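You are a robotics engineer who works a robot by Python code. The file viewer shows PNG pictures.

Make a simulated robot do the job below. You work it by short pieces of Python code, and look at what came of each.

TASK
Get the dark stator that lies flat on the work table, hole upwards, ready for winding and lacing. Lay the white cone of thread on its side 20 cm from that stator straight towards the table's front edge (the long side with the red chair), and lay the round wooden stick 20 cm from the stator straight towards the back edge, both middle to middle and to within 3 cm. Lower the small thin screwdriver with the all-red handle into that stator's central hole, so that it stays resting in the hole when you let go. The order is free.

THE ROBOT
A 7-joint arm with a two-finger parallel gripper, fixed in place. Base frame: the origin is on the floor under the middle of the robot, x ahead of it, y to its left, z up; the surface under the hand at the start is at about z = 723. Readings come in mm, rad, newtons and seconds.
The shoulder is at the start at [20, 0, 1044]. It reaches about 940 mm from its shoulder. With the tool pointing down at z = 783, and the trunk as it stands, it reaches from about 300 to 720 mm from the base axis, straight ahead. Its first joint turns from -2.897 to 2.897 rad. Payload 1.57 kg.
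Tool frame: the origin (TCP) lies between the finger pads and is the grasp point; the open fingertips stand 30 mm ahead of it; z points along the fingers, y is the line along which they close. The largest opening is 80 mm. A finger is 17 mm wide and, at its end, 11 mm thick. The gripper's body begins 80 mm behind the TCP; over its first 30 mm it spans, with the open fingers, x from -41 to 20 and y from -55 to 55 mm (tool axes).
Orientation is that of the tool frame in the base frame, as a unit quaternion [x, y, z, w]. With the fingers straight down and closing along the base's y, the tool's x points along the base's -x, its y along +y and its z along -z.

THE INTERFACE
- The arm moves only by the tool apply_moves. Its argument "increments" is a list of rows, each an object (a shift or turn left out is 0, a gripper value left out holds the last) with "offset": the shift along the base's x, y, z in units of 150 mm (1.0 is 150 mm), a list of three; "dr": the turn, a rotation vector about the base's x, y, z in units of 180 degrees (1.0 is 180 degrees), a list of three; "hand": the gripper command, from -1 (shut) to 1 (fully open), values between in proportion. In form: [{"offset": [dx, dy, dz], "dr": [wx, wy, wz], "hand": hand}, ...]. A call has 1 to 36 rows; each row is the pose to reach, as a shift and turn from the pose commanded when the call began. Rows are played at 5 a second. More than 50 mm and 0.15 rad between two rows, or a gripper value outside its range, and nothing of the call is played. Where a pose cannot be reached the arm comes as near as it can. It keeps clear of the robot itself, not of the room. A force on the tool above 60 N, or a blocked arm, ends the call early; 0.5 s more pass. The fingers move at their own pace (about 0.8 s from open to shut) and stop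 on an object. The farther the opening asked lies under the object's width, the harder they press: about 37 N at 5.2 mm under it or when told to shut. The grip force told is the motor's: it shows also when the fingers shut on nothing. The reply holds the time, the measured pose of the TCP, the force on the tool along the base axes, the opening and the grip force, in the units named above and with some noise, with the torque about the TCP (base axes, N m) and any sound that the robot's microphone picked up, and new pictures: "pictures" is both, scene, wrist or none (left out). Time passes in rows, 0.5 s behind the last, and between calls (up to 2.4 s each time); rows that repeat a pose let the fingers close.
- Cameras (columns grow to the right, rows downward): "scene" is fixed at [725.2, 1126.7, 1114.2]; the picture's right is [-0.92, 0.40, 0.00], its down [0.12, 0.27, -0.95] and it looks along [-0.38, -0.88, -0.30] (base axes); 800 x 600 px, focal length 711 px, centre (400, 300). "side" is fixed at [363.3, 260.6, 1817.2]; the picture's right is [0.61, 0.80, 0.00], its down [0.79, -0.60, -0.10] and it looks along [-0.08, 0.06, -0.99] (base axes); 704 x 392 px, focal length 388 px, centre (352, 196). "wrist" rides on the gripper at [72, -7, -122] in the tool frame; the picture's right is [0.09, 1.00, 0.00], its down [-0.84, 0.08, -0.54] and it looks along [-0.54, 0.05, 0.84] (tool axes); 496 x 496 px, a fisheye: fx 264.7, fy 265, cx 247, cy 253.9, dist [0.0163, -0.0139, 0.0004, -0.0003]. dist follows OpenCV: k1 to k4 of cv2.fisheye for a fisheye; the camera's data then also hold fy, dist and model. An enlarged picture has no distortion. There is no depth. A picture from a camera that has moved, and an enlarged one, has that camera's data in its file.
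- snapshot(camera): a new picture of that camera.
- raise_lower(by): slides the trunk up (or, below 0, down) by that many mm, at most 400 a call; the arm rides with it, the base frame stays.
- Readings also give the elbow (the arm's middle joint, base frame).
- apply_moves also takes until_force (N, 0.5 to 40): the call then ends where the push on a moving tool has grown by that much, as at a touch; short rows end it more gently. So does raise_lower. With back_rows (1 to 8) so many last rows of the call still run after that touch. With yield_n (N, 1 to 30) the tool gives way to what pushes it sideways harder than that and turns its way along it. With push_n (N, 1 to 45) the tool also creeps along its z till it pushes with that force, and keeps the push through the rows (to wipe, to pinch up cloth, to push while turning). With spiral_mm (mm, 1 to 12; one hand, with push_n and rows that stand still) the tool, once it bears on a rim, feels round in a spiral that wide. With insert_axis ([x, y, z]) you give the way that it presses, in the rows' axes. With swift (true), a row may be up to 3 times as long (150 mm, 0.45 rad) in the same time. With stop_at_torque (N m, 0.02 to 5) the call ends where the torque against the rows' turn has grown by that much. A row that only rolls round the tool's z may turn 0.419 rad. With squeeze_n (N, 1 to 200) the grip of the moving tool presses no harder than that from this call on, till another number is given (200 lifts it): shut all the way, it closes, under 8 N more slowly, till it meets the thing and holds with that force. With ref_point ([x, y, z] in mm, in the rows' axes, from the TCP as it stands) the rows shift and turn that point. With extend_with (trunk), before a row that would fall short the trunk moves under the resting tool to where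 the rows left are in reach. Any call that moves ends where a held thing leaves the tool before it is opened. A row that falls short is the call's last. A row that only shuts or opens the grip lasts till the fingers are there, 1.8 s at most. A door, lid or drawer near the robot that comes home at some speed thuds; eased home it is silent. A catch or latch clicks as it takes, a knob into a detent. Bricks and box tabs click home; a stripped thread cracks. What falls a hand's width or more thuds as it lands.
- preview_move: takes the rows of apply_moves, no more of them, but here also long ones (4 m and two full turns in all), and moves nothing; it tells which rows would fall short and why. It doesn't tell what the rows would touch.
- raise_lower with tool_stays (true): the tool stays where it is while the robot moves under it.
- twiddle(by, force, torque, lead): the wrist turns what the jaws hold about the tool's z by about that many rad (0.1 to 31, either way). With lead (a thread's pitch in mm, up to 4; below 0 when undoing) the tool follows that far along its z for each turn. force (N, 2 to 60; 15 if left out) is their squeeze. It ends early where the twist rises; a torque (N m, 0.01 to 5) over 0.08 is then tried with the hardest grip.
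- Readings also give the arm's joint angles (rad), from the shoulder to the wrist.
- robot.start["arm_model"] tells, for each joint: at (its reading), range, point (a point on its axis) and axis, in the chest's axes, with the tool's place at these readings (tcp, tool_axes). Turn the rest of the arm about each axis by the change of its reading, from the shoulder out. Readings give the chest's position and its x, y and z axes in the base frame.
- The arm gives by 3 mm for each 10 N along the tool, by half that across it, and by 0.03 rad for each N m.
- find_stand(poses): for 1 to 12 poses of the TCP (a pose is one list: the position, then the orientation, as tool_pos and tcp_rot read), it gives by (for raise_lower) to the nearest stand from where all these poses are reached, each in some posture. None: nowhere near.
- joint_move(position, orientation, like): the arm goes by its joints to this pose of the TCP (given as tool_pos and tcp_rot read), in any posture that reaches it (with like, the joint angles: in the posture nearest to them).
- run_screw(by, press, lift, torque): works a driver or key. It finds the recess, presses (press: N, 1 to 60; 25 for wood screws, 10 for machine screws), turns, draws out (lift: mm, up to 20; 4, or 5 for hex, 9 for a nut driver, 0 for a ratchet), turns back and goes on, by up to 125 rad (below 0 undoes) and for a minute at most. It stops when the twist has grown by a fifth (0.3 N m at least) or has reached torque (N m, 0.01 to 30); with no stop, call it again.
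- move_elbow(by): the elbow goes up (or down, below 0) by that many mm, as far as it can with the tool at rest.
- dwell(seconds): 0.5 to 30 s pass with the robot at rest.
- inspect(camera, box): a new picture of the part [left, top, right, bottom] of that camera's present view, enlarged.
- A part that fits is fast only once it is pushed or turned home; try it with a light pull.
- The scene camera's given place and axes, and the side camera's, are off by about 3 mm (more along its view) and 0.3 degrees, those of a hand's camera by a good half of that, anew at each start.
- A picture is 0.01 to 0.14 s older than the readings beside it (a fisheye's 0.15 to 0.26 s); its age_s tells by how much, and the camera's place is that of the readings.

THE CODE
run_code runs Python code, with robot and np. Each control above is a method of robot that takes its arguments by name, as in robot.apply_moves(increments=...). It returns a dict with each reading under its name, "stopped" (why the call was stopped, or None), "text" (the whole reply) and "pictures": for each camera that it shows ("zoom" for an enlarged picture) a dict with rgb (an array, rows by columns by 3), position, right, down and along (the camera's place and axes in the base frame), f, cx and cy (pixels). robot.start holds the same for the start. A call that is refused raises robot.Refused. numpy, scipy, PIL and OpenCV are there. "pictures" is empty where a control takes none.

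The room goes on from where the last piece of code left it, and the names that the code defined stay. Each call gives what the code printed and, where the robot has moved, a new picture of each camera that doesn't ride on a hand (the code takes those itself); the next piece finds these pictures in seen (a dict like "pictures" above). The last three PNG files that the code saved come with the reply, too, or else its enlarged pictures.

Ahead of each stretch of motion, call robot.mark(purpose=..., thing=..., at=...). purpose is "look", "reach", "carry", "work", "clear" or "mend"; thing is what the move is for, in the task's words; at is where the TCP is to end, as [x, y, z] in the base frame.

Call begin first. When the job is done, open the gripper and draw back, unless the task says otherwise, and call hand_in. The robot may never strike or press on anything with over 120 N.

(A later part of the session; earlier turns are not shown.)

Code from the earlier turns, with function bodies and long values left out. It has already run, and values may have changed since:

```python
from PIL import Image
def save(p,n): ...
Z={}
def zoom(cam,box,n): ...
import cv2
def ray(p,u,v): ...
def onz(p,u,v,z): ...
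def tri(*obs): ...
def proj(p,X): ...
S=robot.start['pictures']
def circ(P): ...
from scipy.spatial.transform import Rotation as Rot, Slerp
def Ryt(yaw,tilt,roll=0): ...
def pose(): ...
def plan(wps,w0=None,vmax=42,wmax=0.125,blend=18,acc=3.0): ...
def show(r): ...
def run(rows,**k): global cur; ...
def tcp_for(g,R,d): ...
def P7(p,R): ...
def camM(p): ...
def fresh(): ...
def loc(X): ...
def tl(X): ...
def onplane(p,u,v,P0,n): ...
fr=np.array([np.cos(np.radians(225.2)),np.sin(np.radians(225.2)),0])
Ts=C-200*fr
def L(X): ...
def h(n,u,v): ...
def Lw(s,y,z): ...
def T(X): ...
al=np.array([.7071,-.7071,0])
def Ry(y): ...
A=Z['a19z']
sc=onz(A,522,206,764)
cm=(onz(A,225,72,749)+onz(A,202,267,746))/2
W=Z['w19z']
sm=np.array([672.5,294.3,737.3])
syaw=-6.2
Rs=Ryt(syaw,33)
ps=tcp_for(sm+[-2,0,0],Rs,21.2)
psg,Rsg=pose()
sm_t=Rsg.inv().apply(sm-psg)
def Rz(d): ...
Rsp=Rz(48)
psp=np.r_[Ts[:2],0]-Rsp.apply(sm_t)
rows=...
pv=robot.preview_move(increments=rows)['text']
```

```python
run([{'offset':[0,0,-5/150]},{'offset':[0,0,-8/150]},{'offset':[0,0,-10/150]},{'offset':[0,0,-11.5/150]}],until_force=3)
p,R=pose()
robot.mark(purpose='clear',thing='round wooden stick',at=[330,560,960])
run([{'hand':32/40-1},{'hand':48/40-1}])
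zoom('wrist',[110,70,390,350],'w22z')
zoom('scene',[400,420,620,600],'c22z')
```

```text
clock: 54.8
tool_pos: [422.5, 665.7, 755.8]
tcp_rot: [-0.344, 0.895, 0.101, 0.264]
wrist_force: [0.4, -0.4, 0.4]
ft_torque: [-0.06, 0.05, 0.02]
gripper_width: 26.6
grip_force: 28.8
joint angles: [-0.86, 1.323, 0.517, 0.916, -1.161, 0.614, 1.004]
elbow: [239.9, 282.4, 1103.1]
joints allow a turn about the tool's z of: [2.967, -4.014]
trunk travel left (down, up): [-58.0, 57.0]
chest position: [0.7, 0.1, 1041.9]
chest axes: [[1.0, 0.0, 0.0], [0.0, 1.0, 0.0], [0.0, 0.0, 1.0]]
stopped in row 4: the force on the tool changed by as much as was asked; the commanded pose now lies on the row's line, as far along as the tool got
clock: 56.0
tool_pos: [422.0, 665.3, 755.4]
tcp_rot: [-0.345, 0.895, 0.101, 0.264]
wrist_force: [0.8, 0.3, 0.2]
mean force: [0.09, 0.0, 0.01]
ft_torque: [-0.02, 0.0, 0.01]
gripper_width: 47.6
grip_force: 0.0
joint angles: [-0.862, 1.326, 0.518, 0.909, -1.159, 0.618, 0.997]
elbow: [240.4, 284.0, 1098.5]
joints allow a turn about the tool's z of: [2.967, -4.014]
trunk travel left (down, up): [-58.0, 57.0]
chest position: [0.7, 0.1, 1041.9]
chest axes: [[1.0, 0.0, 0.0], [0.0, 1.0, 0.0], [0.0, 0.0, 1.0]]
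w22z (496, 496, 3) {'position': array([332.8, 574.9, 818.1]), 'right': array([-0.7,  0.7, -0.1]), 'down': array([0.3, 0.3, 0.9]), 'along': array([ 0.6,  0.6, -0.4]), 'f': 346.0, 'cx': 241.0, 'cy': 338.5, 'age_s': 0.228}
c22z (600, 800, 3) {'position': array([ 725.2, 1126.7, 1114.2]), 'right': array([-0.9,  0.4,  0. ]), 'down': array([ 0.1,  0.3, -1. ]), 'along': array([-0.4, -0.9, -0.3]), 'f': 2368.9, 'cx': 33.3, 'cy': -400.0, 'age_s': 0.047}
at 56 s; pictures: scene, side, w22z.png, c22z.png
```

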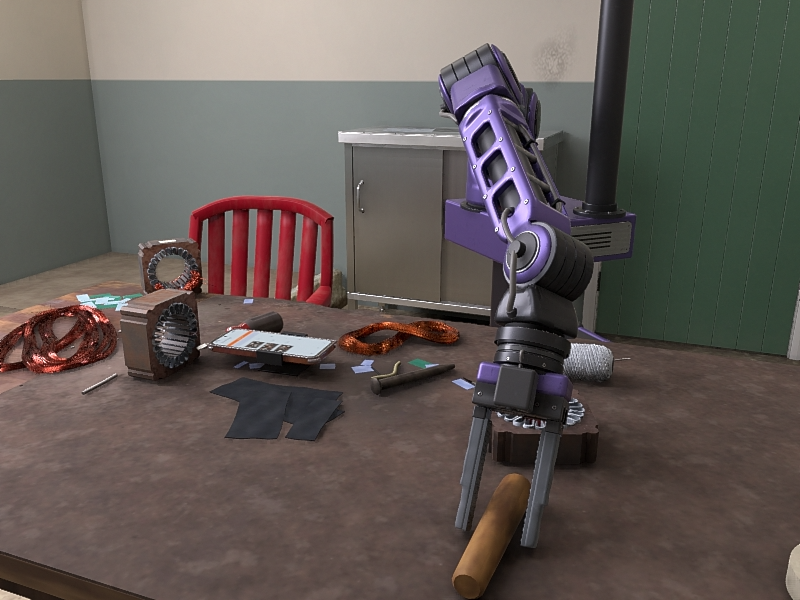

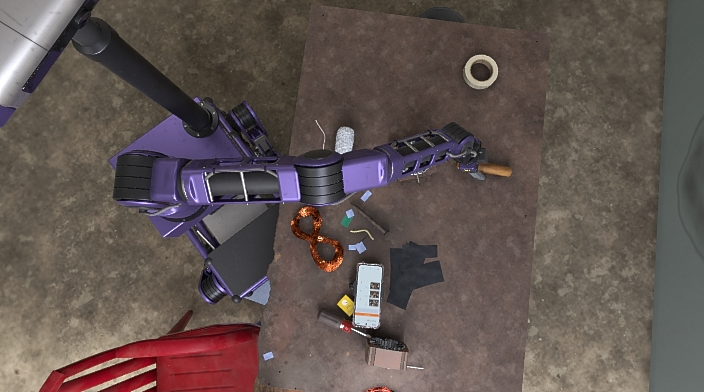

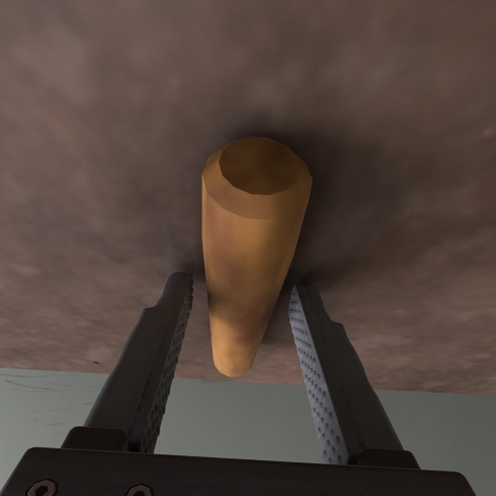

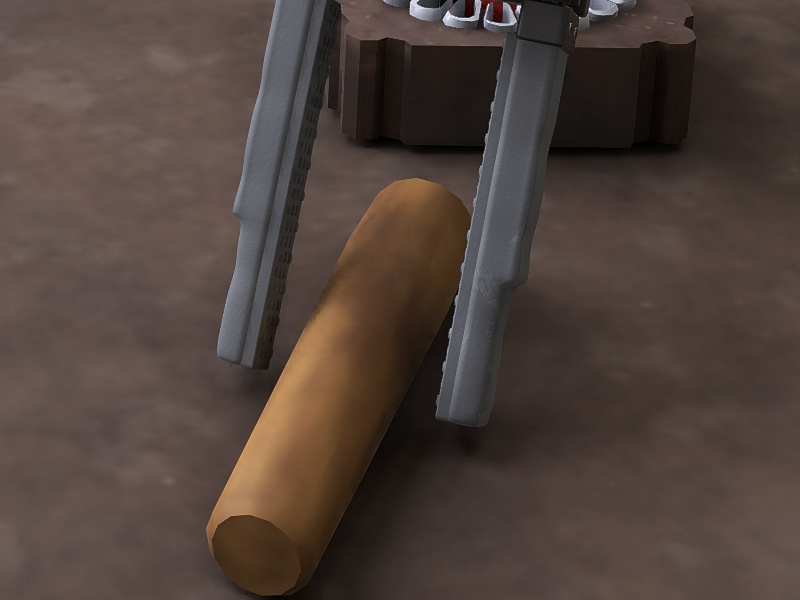

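```python
p,R=pose()
end=p+[-85,-75,200]
robot.mark(purpose='clear',thing='round wooden stick',at=end.tolist())
run(plan([(p+[-8,-7,55],R,56),(end,Ryt(42,15),80)],w0=48,blend=16))
zoom('side',[300,100,540,220],'fin_side')
zoom('scene',[410,310,700,600],'fin_scene')
wf=robot.snapshot(camera='wrist')['pictures']['wrist'];Image.fromarray(cv2.resize(wf['rgb'],None,fx=2,fy=2,interpolation=cv2.INTER_CUBIC)).save('wfin.png')
```

```text
clock: 58.2
tool_pos: [337.1, 590.1, 954.5]
tcp_rot: [-0.356, 0.926, 0.045, 0.122]
wrist_force: [0.2, 0.0, 0.4]
ft_torque: [0.0, 0.01, 0.0]
gripper_width: 79.4
grip_force: 0.1
joint angles: [-0.709, 0.906, 0.771, 1.178, -0.803, 1.091, 0.785]
elbow: [230.2, 212.7, 1244.3]
joints allow a turn about the tool's z of: [2.967, -3.84]
trunk travel left (down, up): [-58.0, 57.0]
chest position: [0.7, 0.1, 1041.8]
chest axes: [[1.0, 0.0, 0.0], [0.0, 1.0, 0.0001], [0.0, -0.0001, 1.0]]
fin_side (392, 704, 3) {'position': array([ 363.3,  260.6, 1817.2]), 'right': array([0.6, 0.8, 0. ]), 'down': array([ 0.8, -0.6, -0.1]), 'along': array([-0.1,  0.1, -1. ]), 'f': 1138.6, 'cx': 152.5, 'cy': 301.6, 'age_s': 0.039}
fin_scene (600, 800, 3) {'position': array([ 725.2, 1126.7, 1114.2]), 'right': array([-0.9,  0.4,  0. ]), 'down': array([ 0.1,  0.3, -1. ]), 'along': array([-0.4, -0.9, -0.3]), 'f': 1470.4, 'cx': 79.3, 'cy': -20.7, 'age_s': 0.047}
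at 58 s; pictures: scene, side, fin_side.png, fin_scene.png, wfin.png
```

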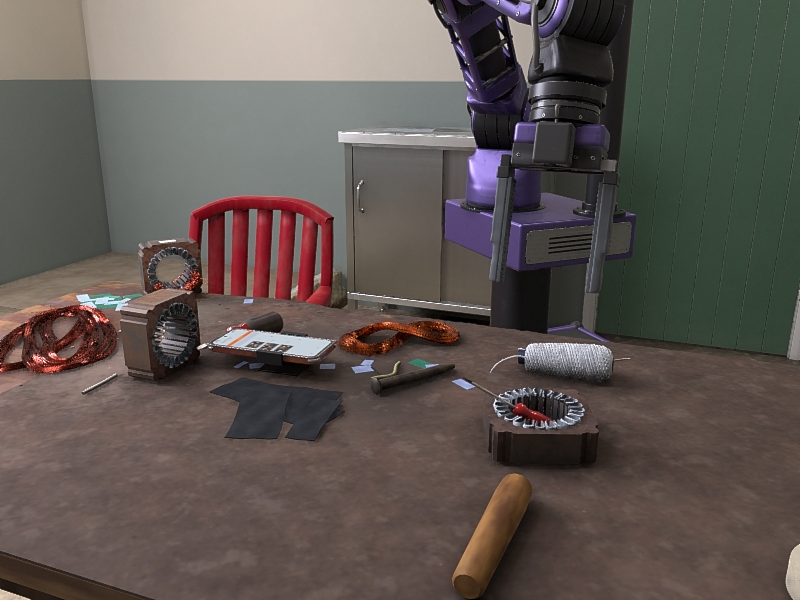

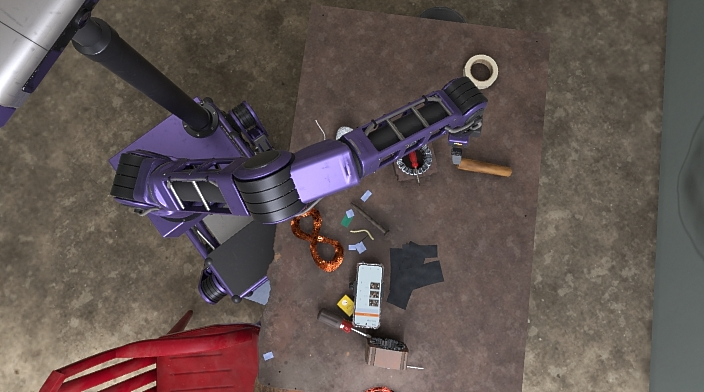

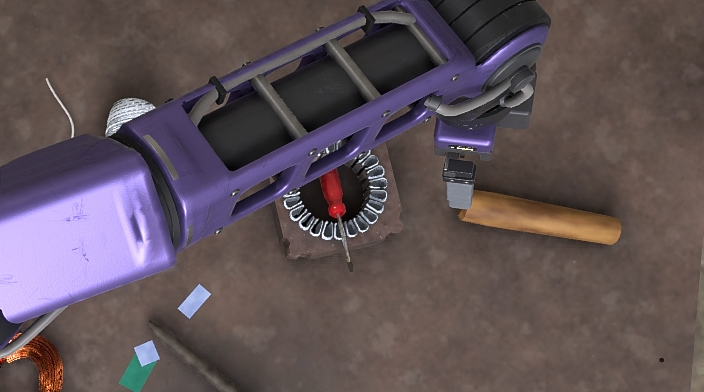

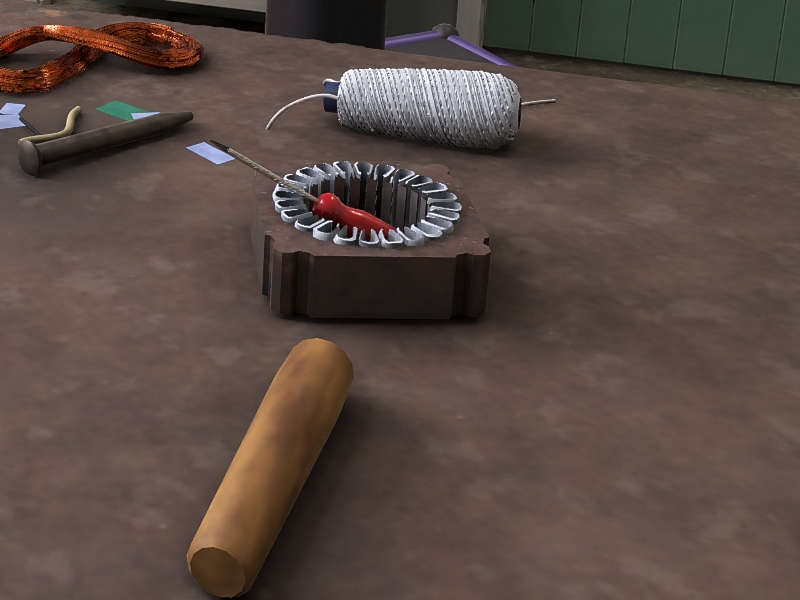

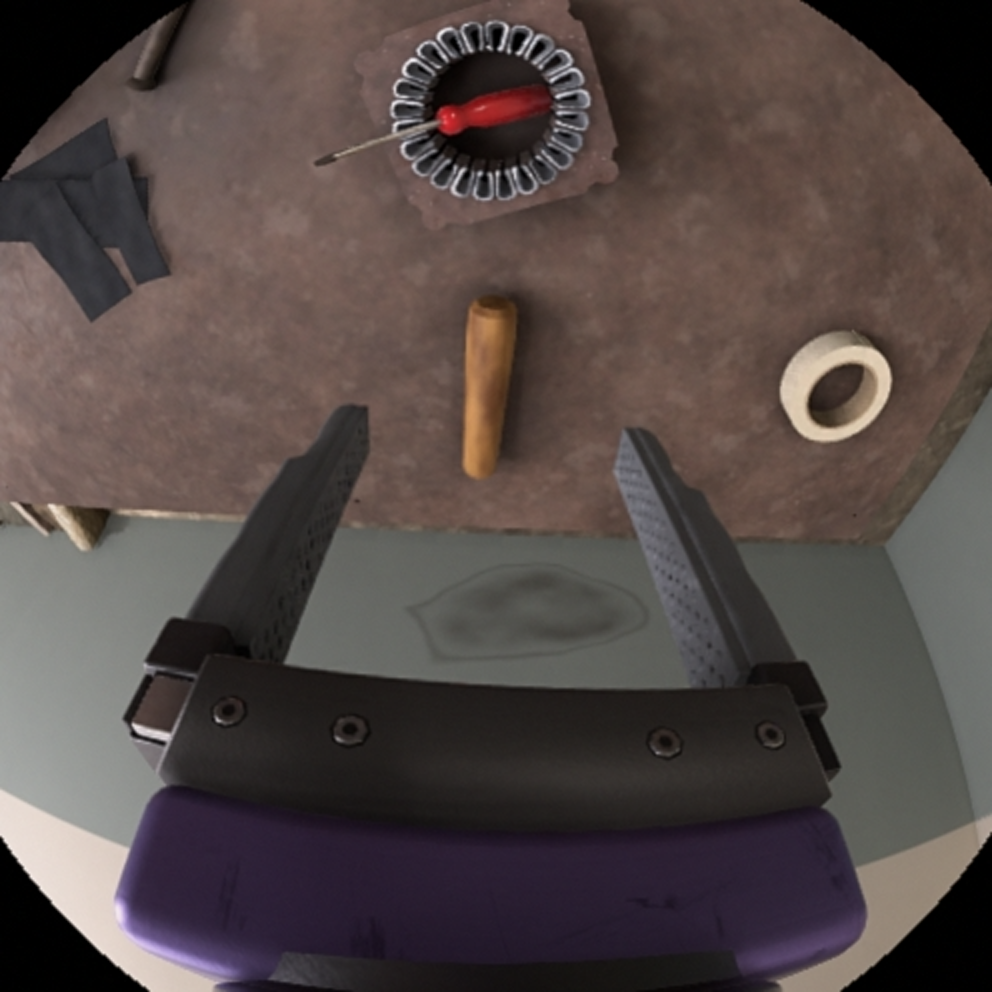

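```python
F=Z['fin_side'];m=(onz(F,463,206,738)+onz(F,618,232,736))/2
print('stick back,along (side)',-(m-sc)@fr,(m-sc)@al)
s2=onz(wf,245.5,56,763);m2=(onz(wf,246.5,151.5,738)+onz(wf,240,234,736))/2
print('stick (wrist)',-(m2-s2)@fr,(m2-s2)@al,s2)
a=S['scene']['rgb'];b=seen['scene']['rgb']
Image.fromarray(cv2.resize((a//2+b//2)[220:470,0:500],None,fx=2,fy=2,interpolation=cv2.INTER_CUBIC)).save('d1.png')
Image.fromarray(np.clip(np.abs(a.astype(int)-b)*3,0,255).astype(np.uint8)).save('d2.png')
```

```text
stick back,along (side) 203.27377886957942 -2.5240204207514982
stick (wrist) 199.43806705578882 -1.6177535939133174 [290.9 530.6 763. ]
at 58 s; pictures: d1.png, d2.png
```

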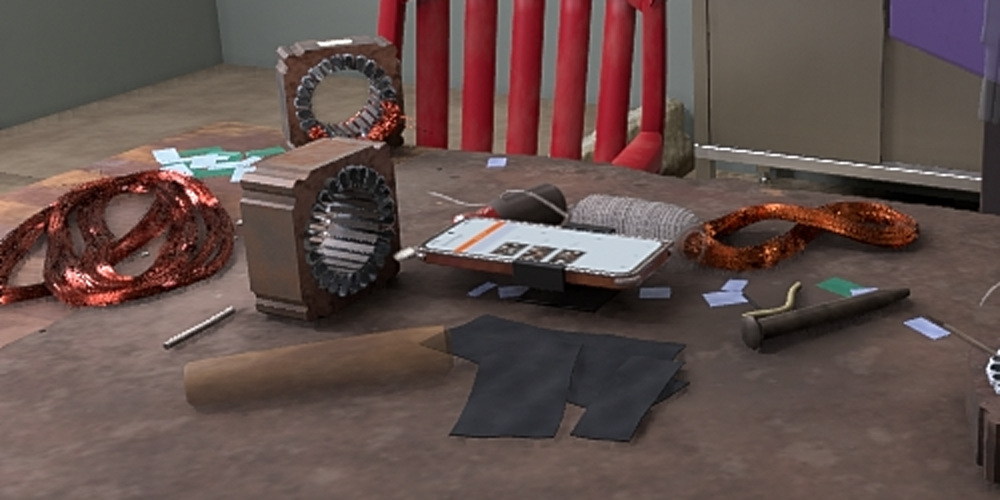

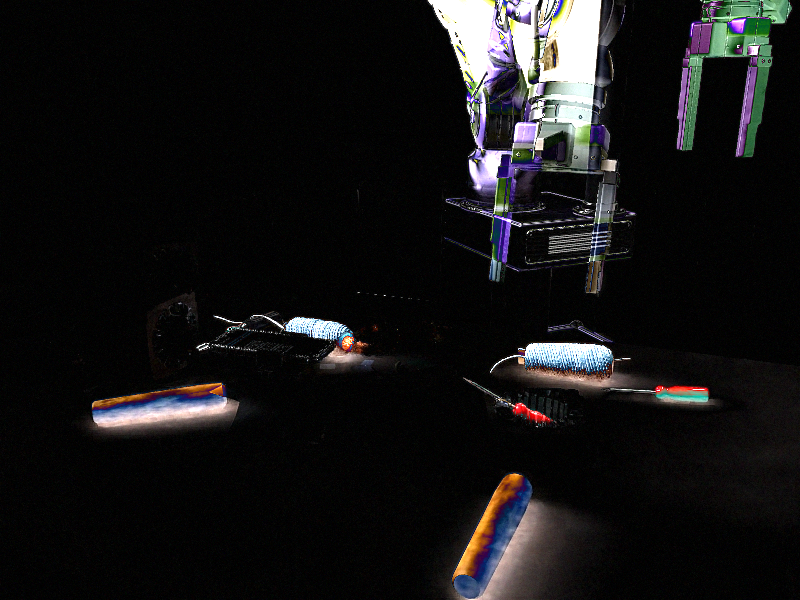

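Request:
hand_in()

```text
Handed in.
```

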